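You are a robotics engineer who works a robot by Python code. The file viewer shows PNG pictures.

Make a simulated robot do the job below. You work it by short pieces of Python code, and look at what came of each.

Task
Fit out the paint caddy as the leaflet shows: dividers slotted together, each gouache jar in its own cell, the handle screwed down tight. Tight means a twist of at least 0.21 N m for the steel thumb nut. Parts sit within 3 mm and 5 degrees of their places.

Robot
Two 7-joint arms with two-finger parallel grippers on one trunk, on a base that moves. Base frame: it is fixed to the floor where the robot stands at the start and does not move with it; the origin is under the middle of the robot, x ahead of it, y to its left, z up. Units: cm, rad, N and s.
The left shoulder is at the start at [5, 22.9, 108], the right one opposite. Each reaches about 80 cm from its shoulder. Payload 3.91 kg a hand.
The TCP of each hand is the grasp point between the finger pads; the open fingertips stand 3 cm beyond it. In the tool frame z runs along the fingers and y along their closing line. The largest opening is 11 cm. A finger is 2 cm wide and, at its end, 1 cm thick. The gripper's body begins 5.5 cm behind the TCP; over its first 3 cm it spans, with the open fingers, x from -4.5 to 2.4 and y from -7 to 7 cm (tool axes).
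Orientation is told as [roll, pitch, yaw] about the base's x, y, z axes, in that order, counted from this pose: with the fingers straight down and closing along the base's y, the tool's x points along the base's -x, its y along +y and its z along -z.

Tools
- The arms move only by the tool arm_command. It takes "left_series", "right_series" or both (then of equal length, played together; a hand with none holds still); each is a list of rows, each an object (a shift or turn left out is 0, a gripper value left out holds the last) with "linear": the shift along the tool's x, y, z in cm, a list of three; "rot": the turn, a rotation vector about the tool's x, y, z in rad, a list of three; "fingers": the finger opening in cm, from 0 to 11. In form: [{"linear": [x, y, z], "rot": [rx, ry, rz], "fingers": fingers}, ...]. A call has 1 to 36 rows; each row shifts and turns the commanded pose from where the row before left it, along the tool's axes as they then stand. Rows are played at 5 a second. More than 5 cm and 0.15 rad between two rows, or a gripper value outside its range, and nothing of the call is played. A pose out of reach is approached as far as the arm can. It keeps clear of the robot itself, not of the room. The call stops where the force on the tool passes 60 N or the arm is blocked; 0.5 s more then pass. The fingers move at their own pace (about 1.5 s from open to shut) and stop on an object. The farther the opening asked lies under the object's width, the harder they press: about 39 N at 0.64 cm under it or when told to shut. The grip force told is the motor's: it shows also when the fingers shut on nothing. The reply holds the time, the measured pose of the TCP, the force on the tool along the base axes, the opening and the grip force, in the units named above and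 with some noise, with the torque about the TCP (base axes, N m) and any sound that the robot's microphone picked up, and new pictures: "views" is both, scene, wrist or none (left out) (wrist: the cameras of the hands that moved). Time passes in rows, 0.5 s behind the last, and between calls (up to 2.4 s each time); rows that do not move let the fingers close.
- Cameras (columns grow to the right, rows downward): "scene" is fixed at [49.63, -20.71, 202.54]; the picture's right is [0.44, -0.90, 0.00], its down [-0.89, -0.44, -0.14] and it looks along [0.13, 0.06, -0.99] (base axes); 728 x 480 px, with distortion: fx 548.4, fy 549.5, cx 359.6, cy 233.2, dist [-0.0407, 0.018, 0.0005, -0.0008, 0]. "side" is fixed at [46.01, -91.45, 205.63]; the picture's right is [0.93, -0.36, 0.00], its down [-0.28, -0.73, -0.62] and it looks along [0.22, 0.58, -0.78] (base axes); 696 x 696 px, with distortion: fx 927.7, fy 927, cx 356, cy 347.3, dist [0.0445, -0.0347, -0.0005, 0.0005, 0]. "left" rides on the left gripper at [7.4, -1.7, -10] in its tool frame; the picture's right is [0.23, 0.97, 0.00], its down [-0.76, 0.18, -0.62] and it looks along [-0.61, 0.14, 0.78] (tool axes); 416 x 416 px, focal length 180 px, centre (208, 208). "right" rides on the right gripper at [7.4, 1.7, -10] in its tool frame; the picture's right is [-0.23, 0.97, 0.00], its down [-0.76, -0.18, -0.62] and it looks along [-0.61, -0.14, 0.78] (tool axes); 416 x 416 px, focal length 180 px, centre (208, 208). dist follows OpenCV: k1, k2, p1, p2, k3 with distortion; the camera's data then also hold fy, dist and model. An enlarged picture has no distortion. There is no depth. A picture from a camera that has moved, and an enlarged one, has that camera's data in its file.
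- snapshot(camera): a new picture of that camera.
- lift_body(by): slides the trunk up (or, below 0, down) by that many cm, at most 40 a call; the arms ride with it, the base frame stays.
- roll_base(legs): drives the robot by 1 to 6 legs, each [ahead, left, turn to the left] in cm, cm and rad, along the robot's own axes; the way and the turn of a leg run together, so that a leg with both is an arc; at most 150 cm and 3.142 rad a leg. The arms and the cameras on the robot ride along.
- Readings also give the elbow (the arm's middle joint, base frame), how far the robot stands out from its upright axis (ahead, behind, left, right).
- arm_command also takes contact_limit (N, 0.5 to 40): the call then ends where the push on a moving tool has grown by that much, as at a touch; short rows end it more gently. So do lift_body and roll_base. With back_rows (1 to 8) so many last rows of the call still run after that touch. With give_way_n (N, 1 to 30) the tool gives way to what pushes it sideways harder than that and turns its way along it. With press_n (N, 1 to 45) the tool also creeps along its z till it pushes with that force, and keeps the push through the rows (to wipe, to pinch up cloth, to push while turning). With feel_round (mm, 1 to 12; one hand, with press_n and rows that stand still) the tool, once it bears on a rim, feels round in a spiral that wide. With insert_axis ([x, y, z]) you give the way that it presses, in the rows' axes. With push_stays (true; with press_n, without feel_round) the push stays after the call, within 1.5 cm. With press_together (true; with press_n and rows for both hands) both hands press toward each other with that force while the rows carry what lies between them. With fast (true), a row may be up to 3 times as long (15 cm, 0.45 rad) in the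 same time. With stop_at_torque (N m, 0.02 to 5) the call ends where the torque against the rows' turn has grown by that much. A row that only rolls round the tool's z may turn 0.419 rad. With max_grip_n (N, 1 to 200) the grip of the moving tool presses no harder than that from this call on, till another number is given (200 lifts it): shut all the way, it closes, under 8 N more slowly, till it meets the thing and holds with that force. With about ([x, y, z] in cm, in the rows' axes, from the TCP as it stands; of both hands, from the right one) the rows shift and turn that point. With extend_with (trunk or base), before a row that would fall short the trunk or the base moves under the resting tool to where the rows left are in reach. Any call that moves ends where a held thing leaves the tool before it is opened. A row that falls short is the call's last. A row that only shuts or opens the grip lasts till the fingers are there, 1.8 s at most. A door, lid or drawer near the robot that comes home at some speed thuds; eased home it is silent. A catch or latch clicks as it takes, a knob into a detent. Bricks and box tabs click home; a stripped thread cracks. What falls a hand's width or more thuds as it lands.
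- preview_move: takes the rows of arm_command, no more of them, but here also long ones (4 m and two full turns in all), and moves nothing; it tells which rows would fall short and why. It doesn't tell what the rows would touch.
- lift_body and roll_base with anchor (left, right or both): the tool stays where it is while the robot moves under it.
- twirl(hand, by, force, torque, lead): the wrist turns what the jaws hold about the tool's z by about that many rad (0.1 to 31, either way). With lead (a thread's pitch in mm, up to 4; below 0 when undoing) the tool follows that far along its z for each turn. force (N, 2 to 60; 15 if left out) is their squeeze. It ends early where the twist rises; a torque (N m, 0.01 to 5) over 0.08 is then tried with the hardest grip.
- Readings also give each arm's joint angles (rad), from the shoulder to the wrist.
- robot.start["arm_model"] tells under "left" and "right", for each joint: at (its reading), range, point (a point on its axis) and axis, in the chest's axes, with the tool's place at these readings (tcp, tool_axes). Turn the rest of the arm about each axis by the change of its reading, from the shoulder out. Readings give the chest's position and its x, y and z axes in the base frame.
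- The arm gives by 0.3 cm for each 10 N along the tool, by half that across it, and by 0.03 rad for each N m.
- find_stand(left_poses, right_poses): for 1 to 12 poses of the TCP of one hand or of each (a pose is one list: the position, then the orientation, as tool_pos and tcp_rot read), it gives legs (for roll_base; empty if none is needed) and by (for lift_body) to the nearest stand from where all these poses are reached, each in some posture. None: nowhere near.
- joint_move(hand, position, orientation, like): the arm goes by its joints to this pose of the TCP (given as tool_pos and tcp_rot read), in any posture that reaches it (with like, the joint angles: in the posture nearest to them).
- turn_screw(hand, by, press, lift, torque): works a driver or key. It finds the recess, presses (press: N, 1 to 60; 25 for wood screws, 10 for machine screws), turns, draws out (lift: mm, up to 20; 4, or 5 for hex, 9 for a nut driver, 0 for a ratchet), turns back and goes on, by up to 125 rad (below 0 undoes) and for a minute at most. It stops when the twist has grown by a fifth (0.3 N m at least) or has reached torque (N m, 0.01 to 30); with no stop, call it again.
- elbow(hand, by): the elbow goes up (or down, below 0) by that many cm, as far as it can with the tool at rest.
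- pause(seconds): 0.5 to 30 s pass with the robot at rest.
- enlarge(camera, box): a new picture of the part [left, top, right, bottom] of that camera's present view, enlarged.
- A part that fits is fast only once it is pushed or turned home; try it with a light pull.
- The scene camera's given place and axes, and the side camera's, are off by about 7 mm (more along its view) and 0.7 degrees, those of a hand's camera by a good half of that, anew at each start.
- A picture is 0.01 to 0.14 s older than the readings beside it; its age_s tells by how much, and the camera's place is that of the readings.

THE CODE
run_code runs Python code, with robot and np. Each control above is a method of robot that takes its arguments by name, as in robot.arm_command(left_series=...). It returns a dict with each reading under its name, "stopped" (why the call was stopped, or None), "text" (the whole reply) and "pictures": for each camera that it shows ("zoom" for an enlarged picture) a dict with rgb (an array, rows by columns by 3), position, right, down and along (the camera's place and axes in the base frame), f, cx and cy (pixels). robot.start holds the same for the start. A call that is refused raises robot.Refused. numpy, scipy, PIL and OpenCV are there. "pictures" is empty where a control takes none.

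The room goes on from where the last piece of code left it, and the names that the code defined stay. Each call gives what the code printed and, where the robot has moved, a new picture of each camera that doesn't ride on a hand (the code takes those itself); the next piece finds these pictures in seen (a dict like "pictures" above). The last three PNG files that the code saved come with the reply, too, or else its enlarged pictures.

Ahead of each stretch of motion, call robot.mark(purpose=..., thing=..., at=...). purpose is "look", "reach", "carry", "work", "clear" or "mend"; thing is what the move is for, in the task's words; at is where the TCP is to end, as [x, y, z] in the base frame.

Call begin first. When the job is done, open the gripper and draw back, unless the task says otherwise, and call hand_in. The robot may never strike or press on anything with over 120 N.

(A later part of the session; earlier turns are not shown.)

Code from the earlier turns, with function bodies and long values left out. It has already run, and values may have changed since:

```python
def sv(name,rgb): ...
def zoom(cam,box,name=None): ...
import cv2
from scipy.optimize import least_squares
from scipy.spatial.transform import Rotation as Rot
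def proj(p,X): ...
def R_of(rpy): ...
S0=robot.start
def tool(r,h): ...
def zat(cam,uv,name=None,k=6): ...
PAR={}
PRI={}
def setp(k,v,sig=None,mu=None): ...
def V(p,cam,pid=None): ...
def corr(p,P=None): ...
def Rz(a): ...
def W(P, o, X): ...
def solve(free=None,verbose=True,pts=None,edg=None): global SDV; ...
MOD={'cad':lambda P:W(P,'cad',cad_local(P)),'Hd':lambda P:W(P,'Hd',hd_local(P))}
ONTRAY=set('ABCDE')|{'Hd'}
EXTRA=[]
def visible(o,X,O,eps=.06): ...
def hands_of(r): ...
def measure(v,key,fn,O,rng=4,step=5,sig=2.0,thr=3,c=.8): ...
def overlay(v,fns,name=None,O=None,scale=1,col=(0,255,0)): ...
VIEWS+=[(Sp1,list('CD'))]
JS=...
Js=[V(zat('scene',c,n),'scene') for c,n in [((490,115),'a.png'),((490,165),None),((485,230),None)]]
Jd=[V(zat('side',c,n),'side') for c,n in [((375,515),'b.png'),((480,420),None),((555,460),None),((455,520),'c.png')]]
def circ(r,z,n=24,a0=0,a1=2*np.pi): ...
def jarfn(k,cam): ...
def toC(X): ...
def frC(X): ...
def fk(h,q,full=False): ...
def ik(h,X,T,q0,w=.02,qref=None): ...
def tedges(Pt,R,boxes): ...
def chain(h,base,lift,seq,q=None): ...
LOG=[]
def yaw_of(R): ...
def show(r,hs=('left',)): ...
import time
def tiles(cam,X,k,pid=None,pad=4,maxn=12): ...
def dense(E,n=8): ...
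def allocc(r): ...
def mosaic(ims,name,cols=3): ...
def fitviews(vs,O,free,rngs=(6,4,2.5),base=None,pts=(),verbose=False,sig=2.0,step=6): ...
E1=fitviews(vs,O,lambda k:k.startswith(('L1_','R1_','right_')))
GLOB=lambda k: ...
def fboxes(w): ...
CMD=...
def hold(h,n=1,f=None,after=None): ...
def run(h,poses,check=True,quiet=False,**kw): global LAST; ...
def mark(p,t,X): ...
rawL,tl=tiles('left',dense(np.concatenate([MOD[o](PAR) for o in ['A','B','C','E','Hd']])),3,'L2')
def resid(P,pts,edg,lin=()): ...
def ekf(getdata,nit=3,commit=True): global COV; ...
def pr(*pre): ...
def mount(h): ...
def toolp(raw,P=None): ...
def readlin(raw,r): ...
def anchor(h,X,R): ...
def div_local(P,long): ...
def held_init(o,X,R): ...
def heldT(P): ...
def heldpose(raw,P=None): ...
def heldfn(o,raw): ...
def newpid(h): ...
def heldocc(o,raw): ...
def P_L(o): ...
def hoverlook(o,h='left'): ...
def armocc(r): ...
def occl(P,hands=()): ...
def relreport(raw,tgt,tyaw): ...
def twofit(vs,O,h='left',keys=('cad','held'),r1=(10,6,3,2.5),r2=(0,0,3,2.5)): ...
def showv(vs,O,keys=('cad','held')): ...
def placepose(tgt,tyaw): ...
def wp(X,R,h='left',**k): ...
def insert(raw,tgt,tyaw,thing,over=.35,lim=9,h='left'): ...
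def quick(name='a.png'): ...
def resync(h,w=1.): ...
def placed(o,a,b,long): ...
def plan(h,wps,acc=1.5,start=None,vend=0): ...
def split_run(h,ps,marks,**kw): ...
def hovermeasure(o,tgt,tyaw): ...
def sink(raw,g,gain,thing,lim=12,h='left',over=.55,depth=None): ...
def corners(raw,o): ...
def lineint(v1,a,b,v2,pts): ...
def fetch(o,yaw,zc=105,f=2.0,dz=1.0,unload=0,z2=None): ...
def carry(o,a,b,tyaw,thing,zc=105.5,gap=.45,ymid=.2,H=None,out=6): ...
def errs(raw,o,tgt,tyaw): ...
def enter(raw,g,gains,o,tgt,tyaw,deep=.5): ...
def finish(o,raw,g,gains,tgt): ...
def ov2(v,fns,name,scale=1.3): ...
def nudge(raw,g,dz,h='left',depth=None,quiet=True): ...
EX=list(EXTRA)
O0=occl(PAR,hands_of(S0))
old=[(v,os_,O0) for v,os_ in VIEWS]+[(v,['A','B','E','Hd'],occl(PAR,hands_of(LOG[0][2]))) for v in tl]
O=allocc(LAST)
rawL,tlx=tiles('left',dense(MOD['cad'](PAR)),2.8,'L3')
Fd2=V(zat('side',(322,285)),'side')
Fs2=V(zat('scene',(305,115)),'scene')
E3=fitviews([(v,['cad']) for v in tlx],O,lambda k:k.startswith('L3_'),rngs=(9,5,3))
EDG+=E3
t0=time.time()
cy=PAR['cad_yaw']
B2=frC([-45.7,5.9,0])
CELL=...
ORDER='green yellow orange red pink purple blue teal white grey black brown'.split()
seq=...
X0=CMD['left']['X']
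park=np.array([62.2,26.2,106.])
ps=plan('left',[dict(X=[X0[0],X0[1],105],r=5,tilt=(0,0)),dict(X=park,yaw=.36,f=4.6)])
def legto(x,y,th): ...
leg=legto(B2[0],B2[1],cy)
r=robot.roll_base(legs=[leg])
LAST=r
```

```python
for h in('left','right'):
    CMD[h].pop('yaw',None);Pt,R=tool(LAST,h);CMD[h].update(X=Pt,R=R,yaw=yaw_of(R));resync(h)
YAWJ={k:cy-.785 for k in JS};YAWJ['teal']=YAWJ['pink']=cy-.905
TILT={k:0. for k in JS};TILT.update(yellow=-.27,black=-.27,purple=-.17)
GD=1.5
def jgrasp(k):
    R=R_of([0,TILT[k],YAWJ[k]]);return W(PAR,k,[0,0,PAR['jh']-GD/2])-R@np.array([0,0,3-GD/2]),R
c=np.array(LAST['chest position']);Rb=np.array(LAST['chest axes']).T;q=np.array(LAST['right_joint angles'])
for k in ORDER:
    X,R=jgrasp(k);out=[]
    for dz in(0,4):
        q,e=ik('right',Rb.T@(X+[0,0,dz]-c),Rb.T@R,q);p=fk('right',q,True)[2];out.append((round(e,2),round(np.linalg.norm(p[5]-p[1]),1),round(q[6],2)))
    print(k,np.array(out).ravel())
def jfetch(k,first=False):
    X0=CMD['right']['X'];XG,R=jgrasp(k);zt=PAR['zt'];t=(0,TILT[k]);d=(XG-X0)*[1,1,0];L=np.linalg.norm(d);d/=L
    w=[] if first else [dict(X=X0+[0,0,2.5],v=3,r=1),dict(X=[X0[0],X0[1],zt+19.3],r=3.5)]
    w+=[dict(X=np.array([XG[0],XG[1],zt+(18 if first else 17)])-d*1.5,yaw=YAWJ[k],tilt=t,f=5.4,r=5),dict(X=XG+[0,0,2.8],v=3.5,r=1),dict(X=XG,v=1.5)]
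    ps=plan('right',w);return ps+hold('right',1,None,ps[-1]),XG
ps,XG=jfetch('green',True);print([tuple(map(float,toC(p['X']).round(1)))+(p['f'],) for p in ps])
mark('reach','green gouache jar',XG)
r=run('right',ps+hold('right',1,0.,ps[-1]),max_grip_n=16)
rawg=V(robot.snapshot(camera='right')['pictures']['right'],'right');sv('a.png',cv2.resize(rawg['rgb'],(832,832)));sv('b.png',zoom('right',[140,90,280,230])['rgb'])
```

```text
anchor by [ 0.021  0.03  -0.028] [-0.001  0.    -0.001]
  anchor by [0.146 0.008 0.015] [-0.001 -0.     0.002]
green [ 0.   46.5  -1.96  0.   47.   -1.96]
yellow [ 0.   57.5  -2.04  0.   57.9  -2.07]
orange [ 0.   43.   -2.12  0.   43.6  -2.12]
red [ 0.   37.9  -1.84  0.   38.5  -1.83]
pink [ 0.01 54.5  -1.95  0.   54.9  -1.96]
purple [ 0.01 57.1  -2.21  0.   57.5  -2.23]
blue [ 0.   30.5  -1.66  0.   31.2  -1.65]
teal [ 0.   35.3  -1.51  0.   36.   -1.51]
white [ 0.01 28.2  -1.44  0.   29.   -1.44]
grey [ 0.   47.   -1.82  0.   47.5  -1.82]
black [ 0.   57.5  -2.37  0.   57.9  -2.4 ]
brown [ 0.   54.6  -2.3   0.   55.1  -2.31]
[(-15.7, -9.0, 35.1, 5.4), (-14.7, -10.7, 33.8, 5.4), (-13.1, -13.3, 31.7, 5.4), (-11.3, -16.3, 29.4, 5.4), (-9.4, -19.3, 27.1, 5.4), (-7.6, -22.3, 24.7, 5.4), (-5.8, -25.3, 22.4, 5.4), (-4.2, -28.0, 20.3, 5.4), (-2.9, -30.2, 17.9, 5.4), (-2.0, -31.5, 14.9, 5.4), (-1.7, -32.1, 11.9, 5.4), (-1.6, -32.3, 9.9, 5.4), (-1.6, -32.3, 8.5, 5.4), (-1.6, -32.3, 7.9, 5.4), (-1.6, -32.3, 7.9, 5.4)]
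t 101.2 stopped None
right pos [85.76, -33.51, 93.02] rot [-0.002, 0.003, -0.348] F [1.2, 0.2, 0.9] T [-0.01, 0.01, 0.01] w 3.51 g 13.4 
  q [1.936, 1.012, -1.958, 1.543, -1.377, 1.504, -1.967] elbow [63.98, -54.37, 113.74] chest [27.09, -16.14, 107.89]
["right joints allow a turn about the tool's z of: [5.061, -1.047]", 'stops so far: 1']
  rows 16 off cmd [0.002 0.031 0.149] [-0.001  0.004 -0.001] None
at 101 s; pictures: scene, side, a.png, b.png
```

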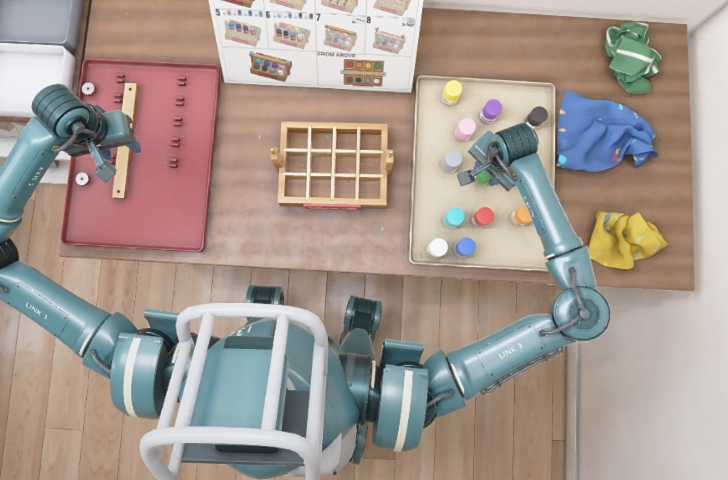

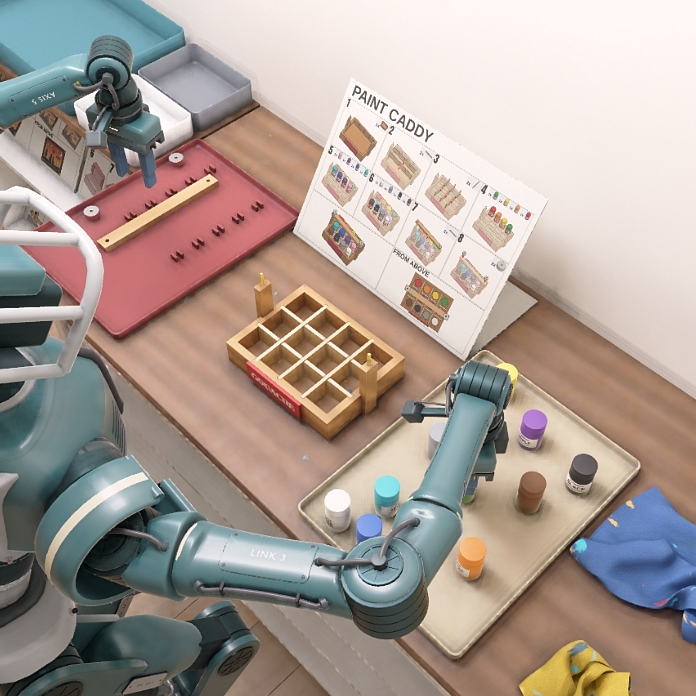

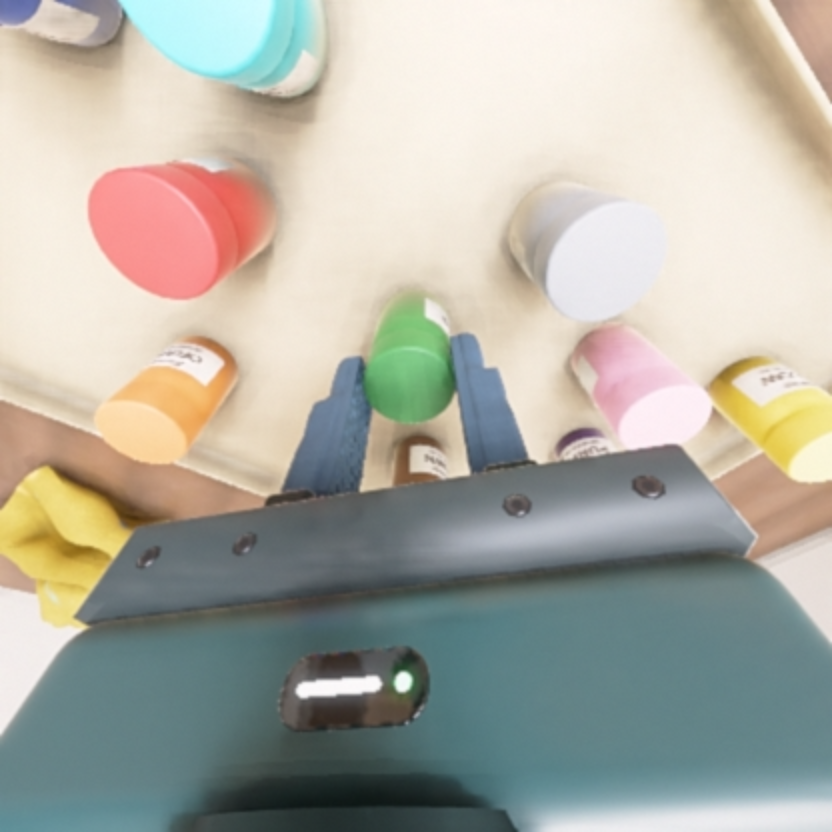

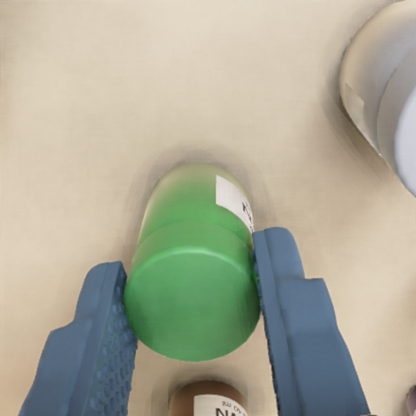

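```python
for i in range(3):
    for t in 'tr': k=f'right_{t}{i}';PRI[k]=(PAR[k],SDV.get(k,.17 if t=='t' else .003))
TRAYJ=set(JS);PLACEDJ={}
def jarocc(skip=None):
    O=[]
    for k in TRAYJ:
        if k!=skip: O.append((W(PAR,k,[0,0,0]),Rz(0),(-1.7,1.7,-1.7,1.7,0,5.9)));O.append((W(PAR,k,[0,0,0]),Rz(.785),(-1.7,1.7,-1.7,1.7,0,5.9)))
    for k,(a,b) in PLACEDJ.items():
        if k!=skip:
            for y in(0,.785): O.append((frC([a,b,PAR['hf']]),Rz(cy+y),(-1.95,1.95,-1.95,1.95,0,6.15)))
    return O
def grid_local(P):
    E=[];p=P['pit'];H=P['H']
    for s in(-1,1):
        for a in(-.5,.5):
            for j in range(4): E.append([(a*p+s*.3,(j-2)*p+.65,H),(a*p+s*.3,(j-1)*p-.65,H)])
        for b in(-1,0,1):
            for j in range(3): E.append([((j-1.5)*p+.55,b*p+s*.3,H),((j-.5)*p-.55,b*p+s*.3,H)])
    return np.array(E)
MOD['grid']=lambda P:W(P,'cad',grid_local(P))
JAX=[np.eye(3)]
def jheld(raw,P=None):
    P=P or PAR;X,R=toolp(raw,P);return X+R@np.array([P['j_x'],P['j_y'],P['j_z']]),R@JAX[0]
def jheldfn(raw):
    c,R=jheld(raw);d=(c-np.array(raw['position']))@R;a=np.arctan2(d[1],d[0])
    def f(P): c,R=jheld(raw,P);return circ(P['jr'],0,14,a-1.45,a+1.45)@R.T+c
    return f
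def lsolve(free,edg,lin=(),pts=()):
    keys=[k for k in PAR if free(k)]
    def res(x):
        P=dict(PAR);P.update(zip(keys,x));return np.concatenate([resid(P,pts,edg,lin),[(P[k]-PRI[k][0])/PRI[k][1] for k in keys]])
    r=least_squares(res,[PAR[k] for k in keys],x_scale='jac',max_nfev=15);PAR.update(zip(keys,r.x));return r
def rlook(X,k,maxn=6):
    pid=newpid('right');raw=V(robot.snapshot(camera='right')['pictures']['right'],'right',pid)
    lin=readlin(raw,LAST);lsolve(lambda k:k.startswith(pid+'_'),[],[lin])
    return raw,lin,(tiles('right',X,k,pid,maxn=maxn)[1] if X is not None else [])
def jinit(k,raw):
    X,R=toolp(raw);d=(W(PAR,k,[0,0,PAR['jh']])-X)@R;JAX[0]=R.T
    setp('j_x',d[0],.2);setp('j_y',0,.03);setp('j_z',d[2],.08);print('  jar in hand by readings',d)
raw,lin,tv=rlook(np.concatenate([dense(circ(1.8,6)+W(PAR,k,[0,0,0]),2) for k in['red','grey','orange','teal','pink']]),2.5)
jinit('green',raw);TRAYJ.discard('green');MOD['jheld']=jheldfn(raw)
hv=V(zoom('right',[165,140,245,220]),'right',raw['pid']);O=allocc(LAST)
for rng in(12,7,4,3):
    E=[e for v in tv for k in TRAYJ for e in[measure(v,k,jarfn(k,raw['position']),O+jarocc(k),rng=rng,thr=3,c=rng/2.5,sig=5)] if e]
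    E+=[e for e in[measure(hv,'jheld',MOD['jheld'],O,rng=rng*1.5,thr=3,c=rng/2)] if e]
    r=lsolve(lambda k:k.startswith(('right_',raw['pid']+'_','j_')),E,[lin])
print({k:round(PAR[k],4) for k in PAR if k.startswith(('right_',raw['pid']+'_','j_'))},r.cost)
RCAL=[([e for e in E if e['key']!='jheld'],lin,raw['pid'])]
mosaic([ov2(v,[jarfn(k,raw['position']) for k in TRAYJ],None,1) for v in tv[:5]]+[ov2(hv,[MOD['jheld']],None,1)],'a.png')
```

```text
jar in hand by readings [0.109 0.046 1.63 ]
{'right_t0': np.float64(0.1963), 'right_r0': np.float64(0.0058), 'right_t1': np.float64(-0.173), 'right_r1': np.float64(0.001), 'right_t2': np.float64(-0.2766), 'right_r2': np.float64(-0.0008), 'Rx21_t0': np.float64(-0.0333), 'Rx21_r0': np.float64(0.0002), 'Rx21_t1': np.float64(-0.0625), 'Rx21_r1': np.float64(-0.0008), 'Rx21_t2': np.float64(-0.0409), 'Rx21_r2': np.float64(-0.0005), 'j_x': np.float64(0.0785), 'j_y': np.float64(-0.0149), 'j_z': np.float64(1.6457)} 4.509841187735432
at 101 s; pictures: a.png
```

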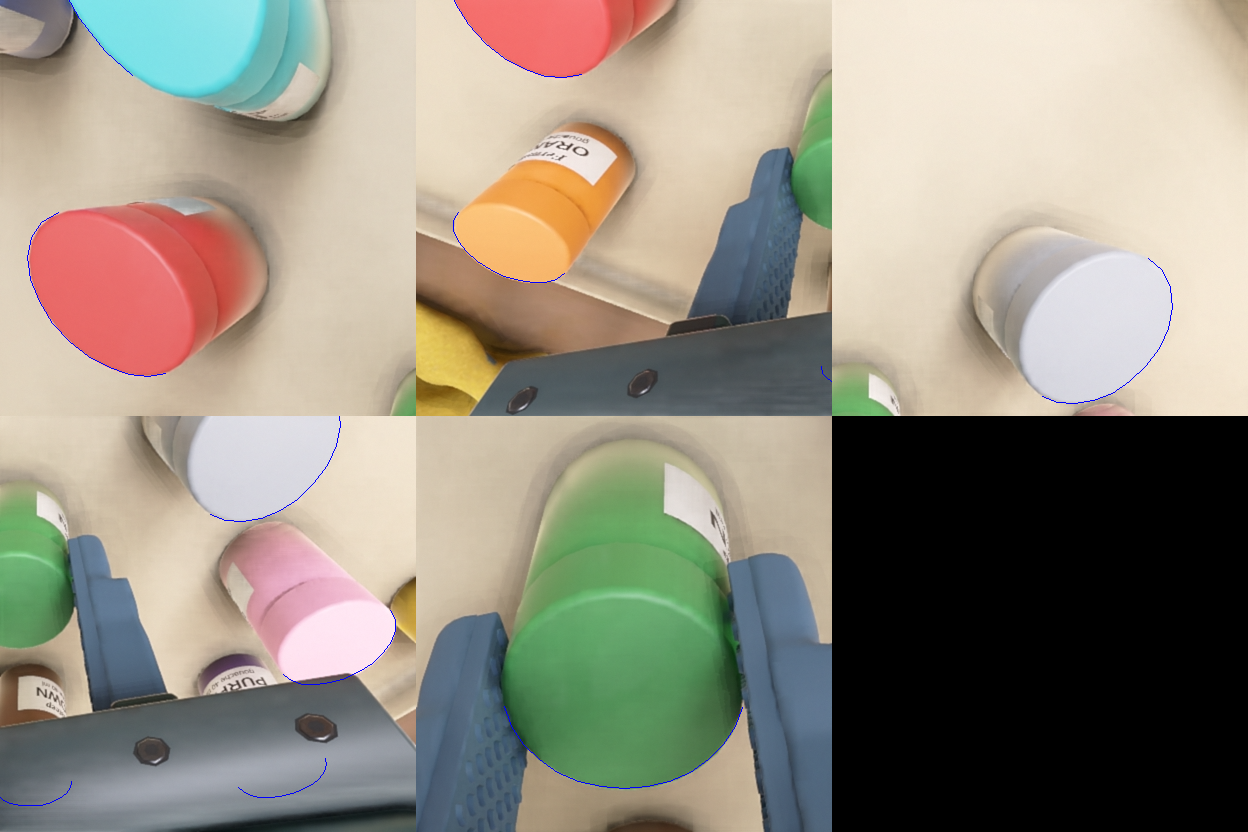

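```python
def segdist(p,a,b):
    t=np.clip((p-a)@(b-a)/((b-a)@(b-a)),0,1);return np.linalg.norm(a+t*(b-a)-p)
def jplacepose(k,hbot):
    R=R_of([0,TILT[k],YAWJ[k]]);return frC([*CELL[k],hbot+PAR['jh']])-R@np.array([PAR['j_x'],PAR['j_y'],PAR['j_z']]),R
def jcarry(k,raw):
    X,R=toolp(raw);c=CMD['right'];anchor('right',.6*X+.4*c['X'],Rot.from_matrix(np.stack([R,c['R']])).mean().as_matrix())
    X0=CMD['right']['X'];Xh,R=jplacepose(k,PAR['H']+.6);j0=toC(W(PAR,k,[0,0,0]))[:2]
    dmin=segdist(np.array([0,-11.6]),j0,np.array(CELL[k]));zc=Xh[2]+(4.8 if dmin>5 else 10.0)
    d=(Xh-X0)*[1,1,0];d/=np.linalg.norm(d)
    w=[dict(X=X0+[0,0,7.6],v=3.5,r=.8),dict(X=np.array([X0[0],X0[1],zc])+d*(1.5 if dmin>5 else 4),r=3,tilt=(0,TILT[k]),yaw=YAWJ[k]),dict(X=[Xh[0],Xh[1],zc],r=2 if dmin>5 else 2.5),dict(X=Xh+[0,0,1],v=3,r=.3),dict(X=Xh,v=.8)]
    return plan('right',w),Xh
def jmeasure(k,cal=False):
    raw,lin,_=rlook(None,0);MOD['jheld']=jheldfn(raw);c,R=jheld(raw)
    O=allocc(LAST)+jarocc();Oj=O+[(c,R@Rz(y),(-1.95,1.95,-1.95,1.95,-6.1,.1)) for y in(0,.785)]
    X=dense(np.concatenate([MOD['cad'](PAR),MOD['grid'](PAR)]));X=X[visible(corr(raw)['position'],X,Oj)]
    tv=tiles('right',X,2.2,raw['pid'],maxn=4)[1];uv=proj(corr(raw),c);hv=V(zoom('right',[int(uv[0])-40,int(uv[1])-50,int(uv[0])+40,int(uv[1])+30]),'right',raw['pid'])
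    for kk in('j_x','j_z'): PRI[kk]=(PAR[kk],.1 if kk=='j_x' else .03)
    for rng in(7,4,2.5):
        E=[e for v in tv for o in('cad','grid') for e in[measure(v,o,MOD[o],Oj,rng=rng,thr=3.5,c=rng/2.5,sig=3,step=7)] if e]
        Ej=[e for e in[measure(hv,'jheld',MOD['jheld'],O,rng=rng*2,thr=2.5,c=rng/1.5)] if e]
        if cal:
            pids=tuple(p+'_' for _,_,p in RCAL)+(raw['pid']+'_','right_','j_')
            r=lsolve(lambda kk:kk.startswith(pids),E+Ej+sum([e for e,_,_ in RCAL],[]),[lin]+[l for _,l,_ in RCAL])
        else: r=lsolve(lambda kk:kk.startswith((raw['pid']+'_','j_')),E+Ej,[lin])
    if cal: RCAL.append((E,lin,raw['pid']))
    c,R=jheld(raw);top=toC(c);bot=toC(c-R[:,2]*6);off=(top[:2]+bot[:2])/2-np.array(CELL[k])
    print(f'  {k}: n={sum(len(e["i"]) for e in E)},{sum(len(e["i"]) for e in Ej)} cost={r.cost:.1f} j=',np.array([PAR['j_x'],PAR['j_y'],PAR['j_z']]),'pid',np.array([PAR[raw['pid']+f'_t{i}'] for i in range(3)]),'off',off,'bottom h',round(bot[2],2))
    ims=[overlay(v,[MOD['cad'],MOD['grid']],None,Oj) for v in tv[:3]]+[ov2(hv,[MOD['jheld']],None,1)]
    return raw,off,bot[2],ims
ps,Xh=jcarry('green',raw);print([tuple(map(float,toC(p['X']).round(1))) for p in ps])
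mark('carry','green gouache jar',Xh-[0,0,4.2]);r=run('right',ps)
raw,off,hb,ims=jmeasure('green',True);mosaic(ims,'a.png',2);print({k:round(float(PAR[k]),4) for k in PAR if k.startswith('right_')})
```

```text
anchor by [ 0.04  -0.086  0.066] [ 0.     0.002 -0.   ]
[(-1.6, -32.4, 8.8), (-1.6, -32.4, 11.1), (-1.6, -32.4, 14.4), (-1.3, -31.3, 17.7), (-0.8, -29.6, 21.0), (-0.1, -27.0, 22.9), (0.9, -23.5, 23.1), (2.0, -19.5, 23.1), (3.1, -15.5, 23.1), (4.2, -11.6, 23.1), (5.1, -8.4, 22.4), (5.3, -7.9, 19.5), (5.3, -7.9, 16.8), (5.3, -7.9, 14.8), (5.3, -7.9, 13.7), (5.3, -7.9, 13.1)]
t 104.7 stopped None
right pos [81.59, -8.34, 98.09] rot [0.0, 0.003, -0.348] F [-0.2, -0.3, -0.9] T [0.01, -0.01, -0.04] w 3.51 g 13.6 
  q [1.916, 0.375, -1.84, 1.295, -1.223, 1.532, -1.585] elbow [68.73, -35.75, 117.78] chest [27.18, -16.07, 107.95]
["right joints allow a turn about the tool's z of: [4.887, -1.396]", 'stops so far: 1']
  rows 16 off cmd [-0.004  0.17  -0.042] [ 0.001  0.003 -0.001] None
  green: n=925,42 cost=18.9 j= [ 0.056 -0.034  1.641] pid [-0.019  0.038 -0.089] off [-0.025  0.013] bottom h 5.42
{'right_t0': 0.2062, 'right_r0': 0.0051, 'right_t1': -0.1825, 'right_r1': 0.0009, 'right_t2': -0.3094, 'right_r2': -0.0004}
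at 105 s; pictures: scene, side, a.png
```

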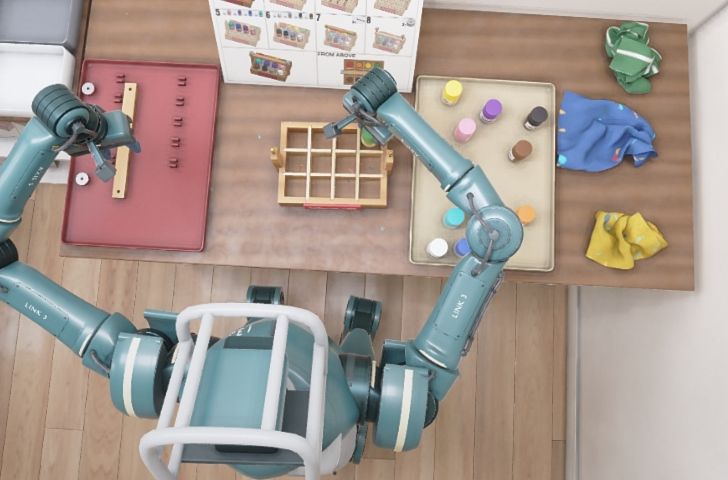

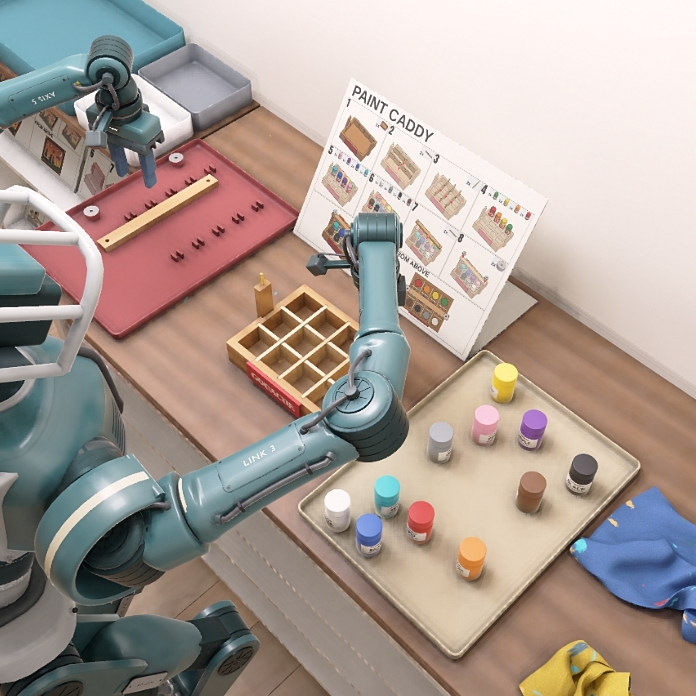

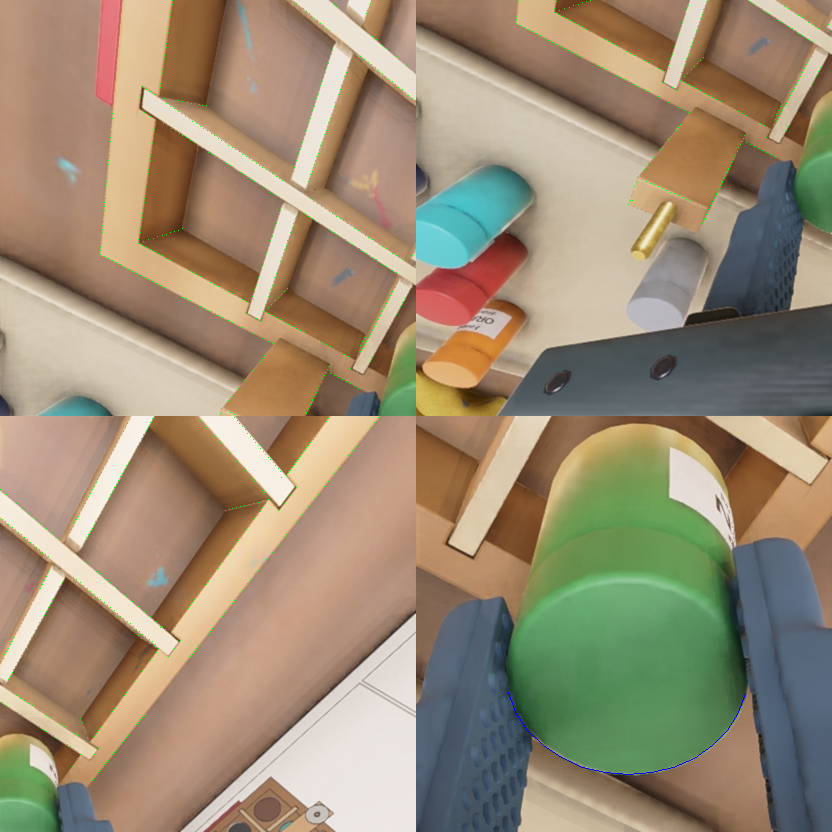

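```python
def jsink(k,raw,off,hb):
    anchor('right',*toolp(raw));c=CMD['right'];D=hb-PAR['hf'];d=Rz(cy)@np.array([-off[0],-off[1],0])*(.85 if np.linalg.norm(off)>.05 else 0)
    zs=list(np.linspace(.3,D-.35,int(np.ceil((D-.65)/.49))+1))+[D-.1,D+.08,D+.22]
    ps=[dict(c,X=c['X']+d-[0,0,z]) for z in zs];z0=c['X'][2]
    mark('carry',k+' gouache jar',ps[-2]['X']);r=run('right',ps,contact_limit=5,quiet=True)
    left=r['right_tool_pos'][2]-(z0-D);print('  left to floor',round(left,2),'F',r['right_force'],'w',r['right_width'])
    if abs(left)>.4: raise RuntimeError('not on the floor')
    CMD['right']['X']=np.array([*ps[-1]['X'][:2],z0-D-(.02 if r['stopped'] else .2)])
    mark('clear',k+' gouache jar',CMD['right']['X']);run('right',hold('right',1,4.6),quiet=True);PLACEDJ[k]=CELL[k]
def jget(k):
    ps,XG=jfetch(k);mark('reach',k+' gouache jar',XG)
    r=run('right',ps+hold('right',1,0.,ps[-1]),quiet=True);print('  grip',k,r['right_width'],r['right_grip_force'],r['right_force'],'elbow',r['right_elbow'])
    if r['stopped'] or not 3.3<r['right_width']<3.8: raise RuntimeError('grip')
    raw,lin,_=rlook(None,0);jinit(k,raw);TRAYJ.discard(k);MOD['jheld']=jheldfn(raw);uv=proj(corr(raw),jheld(raw)[0])
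    hv=V(zoom('right',[int(uv[0])-40,int(uv[1])-50,int(uv[0])+40,int(uv[1])+30]),'right',raw['pid']);O=allocc(LAST);PRI['j_z']=(PAR['j_z'],.01)
    for rng in(14,8,5):
        E=[e for e in[measure(hv,'jheld',MOD['jheld'],O,rng=rng,thr=2.5,c=rng/3)] if e];rr=lsolve(lambda kk:kk.startswith('j_'),E)
    print('  jar in hand seen',np.array([PAR['j_x'],PAR['j_y'],PAR['j_z']]),sum(len(e['i']) for e in E),round(rr.cost,1))
    return raw,ov2(hv,[MOD['jheld']],None,1)
def jcheck(ks,name=None):
    v=V(zoom('scene',[268,108,400,208]),'scene');O=allocc(LAST);out={}
    def fn(P):
        c=frC([P['q_a'],P['q_b'],PAR['hf']]);a=np.arctan2(c[1]-v['position'][1],c[0]-v['position'][0]);return circ(P['jr'],P['jh'],16,a-1.9,a+1.9)+c
    ed=[]
    for k in ks:
        setp('q_a',CELL[k][0],.5);setp('q_b',CELL[k][1],.5);n=0
        for rng in(9,5,3):
            e=measure(v,'q',fn,O,rng=rng,thr=2.5,c=rng/3)
            if e: lsolve(lambda kk:kk.startswith('q_'),[e]);n=len(e['i'])
        out[k]=(round(PAR['q_a']-CELL[k][0],2),round(PAR['q_b']-CELL[k][1],2),n);ed.append(fn(PAR))
    print({k:tuple(map(float,x)) for k,x in out.items()});return ov2(v,ed,name,1)
jsink('green',raw,off,hb)
ps,XG=jfetch('yellow');print([tuple(map(float,toC(p['X']).round(1)))+(p['f'],) for p in ps])
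raw,im=jget('yellow');mosaic([im,jcheck(['green'])],'a.png')
```

```text
anchor by [-0.044  0.025 -0.06 ] [ 0.001  0.002 -0.001]
  rows 12 off cmd [-0.17   0.205  0.19 ] [ 0.     0.001 -0.   ] stopped in row 12 (right hand): the force on the tool changed by as much as was asked; the commanded pose now lies on the row's line, as far along as the tool got
  left to floor -0.03 F [0.1, -0.1, 0.5] w 3.51
  rows 1 off cmd [-0.17   0.195 -0.02 ] [-0.001  0.002 -0.   ] None
[(5.2, -7.8, 9.9, 4.6), (5.2, -7.8, 12.2, 4.6), (5.2, -7.8, 15.7, 4.6), (6.0, -9.0, 18.7, 5.4), (7.9, -12.0, 18.7, 5.4), (10.2, -15.5, 18.2, 5.4), (12.3, -18.9, 17.7, 5.4), (14.2, -21.8, 17.0, 5.4), (15.6, -24.0, 14.8, 5.4), (16.0, -24.7, 11.9, 5.4), (16.2, -24.9, 9.8, 5.4), (16.2, -24.9, 8.4, 5.4), (16.2, -24.9, 7.8, 5.4), (16.2, -24.9, 7.8, 5.4)]
  rows 15 off cmd [-0.119  0.143 -0.03 ] [-0.004 -0.002  0.002] None
  grip yellow 3.53 13.9 [-1.0, -0.1, 0.1] elbow [70.19, -35.93, 113.14]
  jar in hand by readings [-0.293 -0.108  1.594]
  jar in hand seen [-0.196  0.012  1.595] 39 2.1
{'green': (0.06, 0.19, 16.0)}
at 113 s; pictures: scene, side, a.png
```

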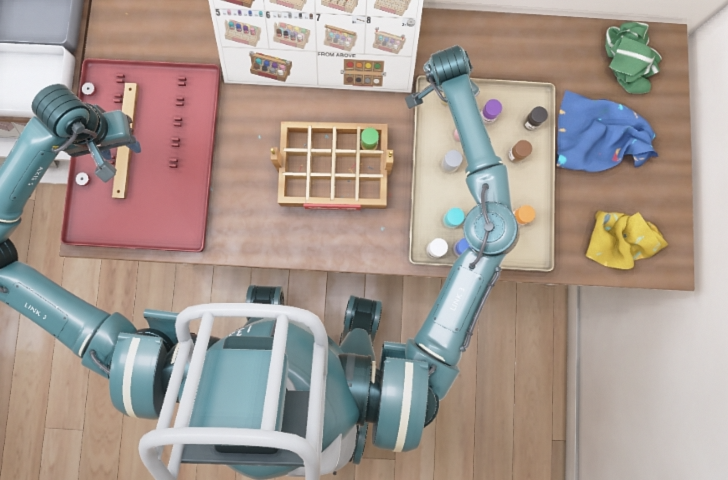

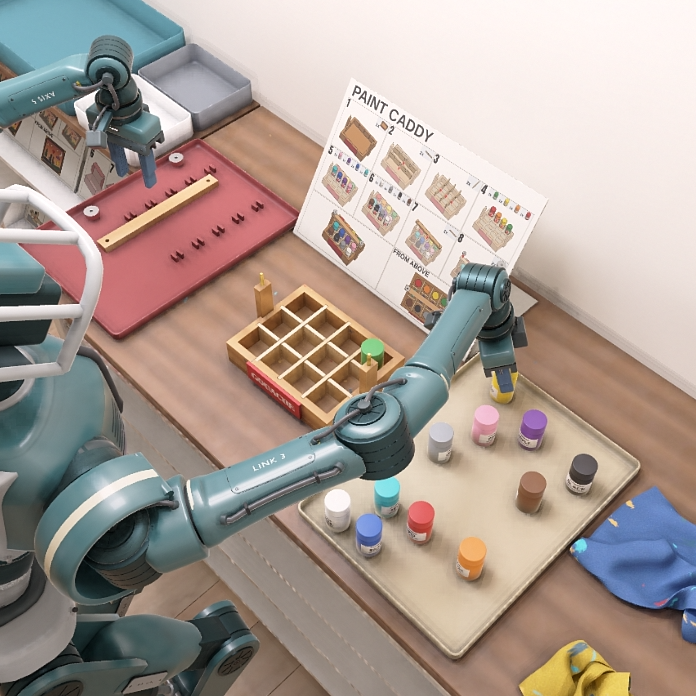

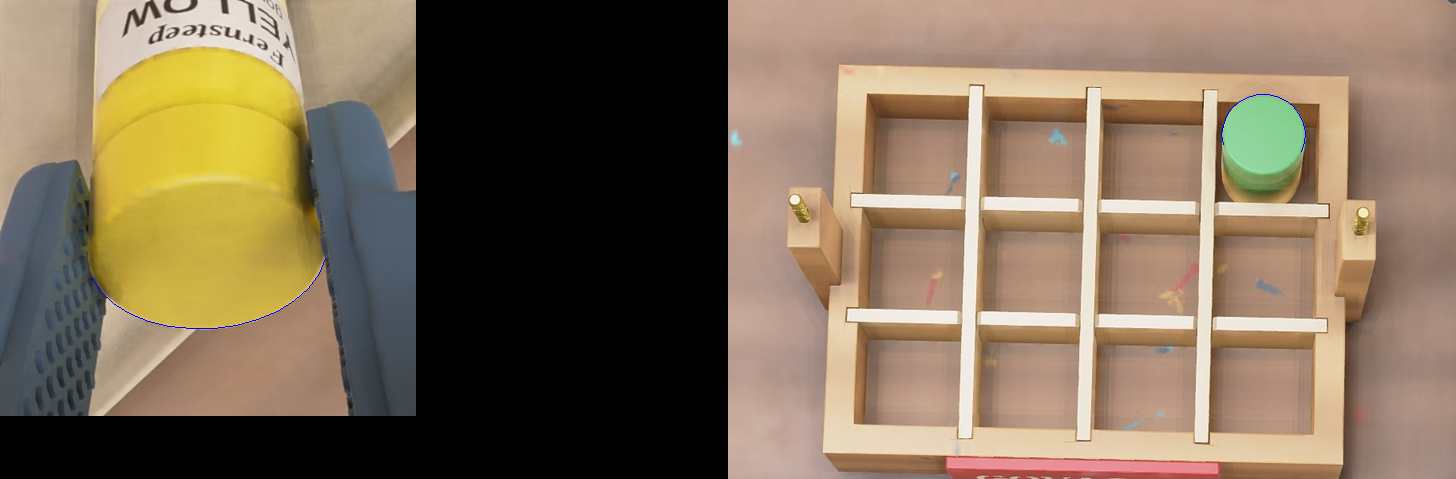

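```python
def jsink(k,raw,off,hb):
    anchor('right',*toolp(raw));c=CMD['right'];D=hb-PAR['hf']-.3;d=Rz(cy)@np.array([-off[0],-off[1],0])*(.8 if np.linalg.norm(off)>.05 else 0)
    zs=list(np.linspace(.3,D-.25,int(np.ceil((D-.55)/.49))+1))+[D]
    ps=[dict(c,X=c['X']+d-[0,0,z]) for z in zs]
    mark('carry',k+' gouache jar',ps[-1]['X']-[0,0,.3]);r=run('right',ps,contact_limit=5,quiet=True)
    if r['stopped']: raise RuntimeError('touched early')
    raw,off,hb,ims=jmeasure(k);anchor('right',*toolp(raw));c=CMD['right'];D=hb-PAR['hf']
    if np.abs(off).max()>.35 or not 0<D<.6: mosaic(ims,'c.png',2);raise RuntimeError('odd')
    n=np.linalg.norm(off);d=Rz(cy)@np.array([-off[0],-off[1],0])*(max(n-.04,0)/n if n>.08 else 0)
    ps=[dict(c,X=c['X']+d-[0,0,z]) for z in(D*.35,D*.8,D+.07)];ps+=hold('right',1,None,ps[-1]);ps+=hold('right',1,4.6,ps[-1])
    r=run('right',ps,quiet=True);PLACEDJ[k]=CELL[k];return ims
def jput(k,raw,cal=False):
    ps,Xh=jcarry(k,raw);mark('carry',k+' gouache jar',Xh-[0,0,4.2]);r=run('right',ps,quiet=True)
    if r['stopped'] or not 3.3<r['right_width']<3.8: raise RuntimeError('carry')
    raw,off,hb,ims=jmeasure(k,cal)
    if np.abs(off).max()>.6: mosaic(ims,'c.png',2);raise RuntimeError('odd')
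    return jsink(k,raw,off,hb)
ps,Xh=(lambda c:(jcarry('yellow',raw),CMD.update(right=c)))(dict(CMD['right']))[0];print([tuple(map(float,toC(p['X']).round(1))) for p in ps])
ims=jput('yellow',raw,True);mosaic(ims,'b.png',4)
raw,im=jget('orange');mosaic([im,jcheck(list(PLACEDJ))],'a.png')
```

```text
anchor by [-0.04   0.086  0.023] [-0.002 -0.001  0.   ]
[(16.2, -24.9, 8.8), (16.2, -24.9, 11.2), (16.2, -24.9, 14.6), (15.3, -23.2, 17.3), (13.7, -20.0, 17.8), (11.8, -16.2, 17.8), (9.9, -12.4, 17.8), (7.9, -8.5, 17.8), (6.1, -4.8, 17.8), (4.8, -2.3, 16.8), (4.8, -2.2, 14.7), (4.8, -2.2, 13.5), (4.8, -2.2, 13.0)]
  anchor by [-0.04   0.086  0.023] [-0.002 -0.001  0.   ]
  rows 13 off cmd [-0.136 -0.057 -0.121] [-0.003  0.     0.002] None
  yellow: n=1023,41 cost=29.7 j= [-0.216 -0.027  1.592] pid [-0.083 -0.045  0.004] off [-0.085 -0.118] bottom h 5.49
  anchor by [-0.025 -0.092  0.003] [-0.004  0.001  0.001]
  rows 9 off cmd [-0.073  0.121  0.045] [ 0.001 -0.001  0.001] None
  yellow: n=1364,40 cost=16.7 j= [-0.216 -0.028  1.59 ] pid [ 0.03   0.074 -0.06 ] off [0.075 0.064] bottom h 1.64
  anchor by [0.045 0.117 0.042] [ 0.    -0.001 -0.   ]
  rows 5 off cmd [-0.043  0.118 -0.053] [ 0.002 -0.003 -0.   ] None
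  rows 20 off cmd [-0.143  0.002 -0.171] [ 0.002 -0.002  0.002] None
  grip orange 3.56 13.3 [1.2, 0.5, 0.8] elbow [56.59, -61.82, 111.01]
  jar in hand by readings [-0.026  0.127  1.297]
  jar in hand seen [-0.013 -0.059  1.296] 44 2.9
{'green': (0.06, 0.19, 16.0), 'yellow': (0.11, 0.0, 16.0)}
at 125 s; pictures: scene, side, b.png, a.png
```

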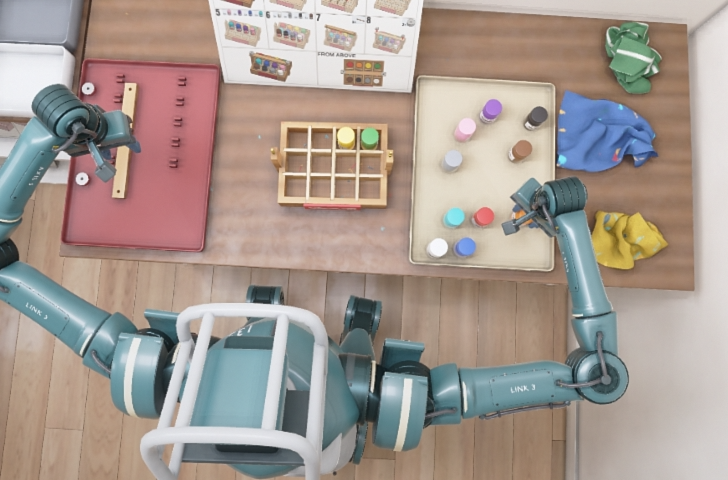

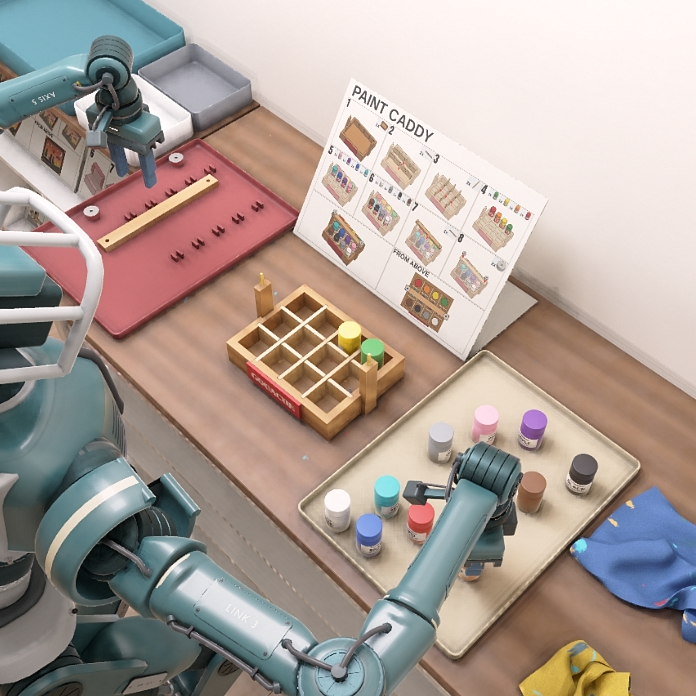

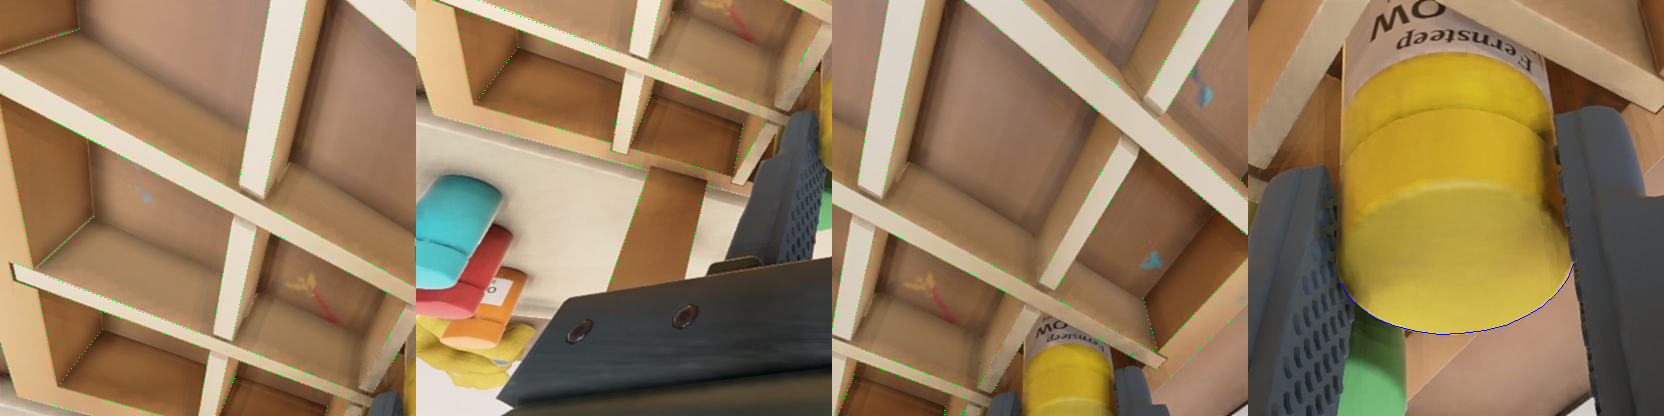

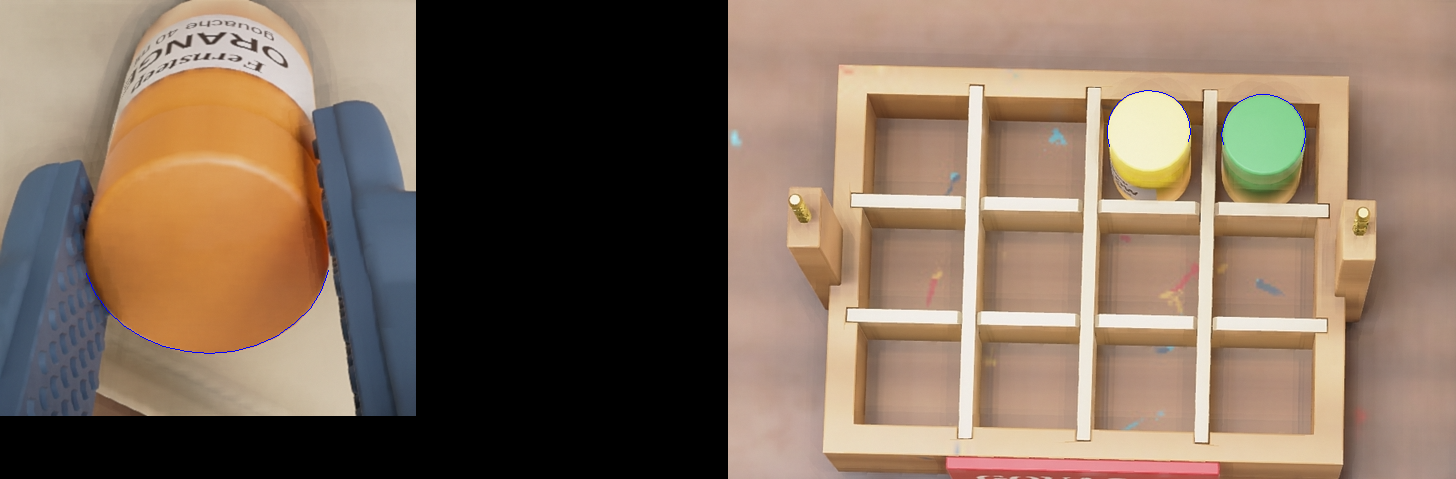

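```python
ims=jput('orange',raw,True)
raw,im=jget('red');jcheck(list(PLACEDJ))
ims2=jput('red',raw)
raw,im2=jget('pink');mosaic([ims[-1],ims2[-1],im2],'b.png',3);jcheck(list(PLACEDJ),'a.png')
```

```text
anchor by [-0.043 -0.068 -0.122] [ 0.001 -0.001  0.002]
  rows 20 off cmd [-0.008 -0.045  0.008] [ 0.002 -0.002  0.002] None
  orange: n=984,44 cost=48.8 j= [-0.042 -0.049  1.296] pid [-0.04   0.019  0.045] off [ 0.033 -0.139] bottom h 5.49
  anchor by [ 0.054 -0.121  0.016] [ 0.004 -0.003  0.003]
  rows 9 off cmd [-0.111  0.166 -0.125] [-0.001  0.001 -0.   ] None
  orange: n=1093,44 cost=18.0 j= [-0.058 -0.029  1.291] pid [ 0.065 -0.052 -0.018] off [0.11  0.138] bottom h 1.57
  anchor by [-0.002  0.182 -0.036] [-0.    -0.001  0.001]
  rows 5 off cmd [-0.167 -0.083 -0.049] [-0.004  0.    -0.001] None
  rows 19 off cmd [-0.408  0.028  0.279] [ 0.002  0.002 -0.008] None
  grip red 3.54 14.6 [-1.6, 0.8, 0.3] elbow [57.94, -60.67, 112.06]
  jar in hand by readings [-0.228  0.144  1.7  ]
  jar in hand seen [-0.242 -0.018  1.7  ] 42 1.3
{'green': (0.06, 0.19, 16.0), 'yellow': (0.11, 0.0, 16.0), 'orange': (0.02, 0.09, 16.0)}
  anchor by [-0.156 -0.035  0.12 ] [ 0.001  0.001 -0.004]
  rows 20 off cmd [ 0.029 -0.161 -0.137] [-0.001  0.     0.002] None
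  red: n=848,43 cost=12.1 j= [-0.238 -0.019  1.701] pid [-0.045 -0.041 -0.123] off [ 0.07  -0.186] bottom h 5.33
  anchor by [ 0.146 -0.135 -0.143] [0.    0.001 0.002]
  rows 9 off cmd [-0.102  0.194  0.   ] [-0.001 -0.    -0.   ] None
  red: n=932,42 cost=19.7 j= [-0.246 -0.049  1.694] pid [ 0.101  0.003 -0.011] off [0.034 0.132] bottom h 1.67
  anchor by [-0.05   0.197  0.066] [-0.001  0.     0.   ]
  rows 5 off cmd [-0.24   0.061 -0.063] [-0.    -0.001 -0.   ] None
  rows 19 off cmd [-0.298  0.064 -0.041] [ 0.001  0.    -0.004] None
  grip pink 3.57 13.5 [-0.4, -0.2, 0.9] elbow [68.56, -43.97, 114.5]
  jar in hand by readings [-0.191  0.139  1.385]
  jar in hand seen [-0.145 -0.027  1.385] 43 3.2
{'green': (0.06, 0.19, 16.0), 'yellow': (0.11, 0.0, 16.0), 'orange': (0.03, 0.09, 16.0), 'red': (0.11, 0.15, 16.0)}
at 151 s; pictures: scene, side, b.png, a.png
```

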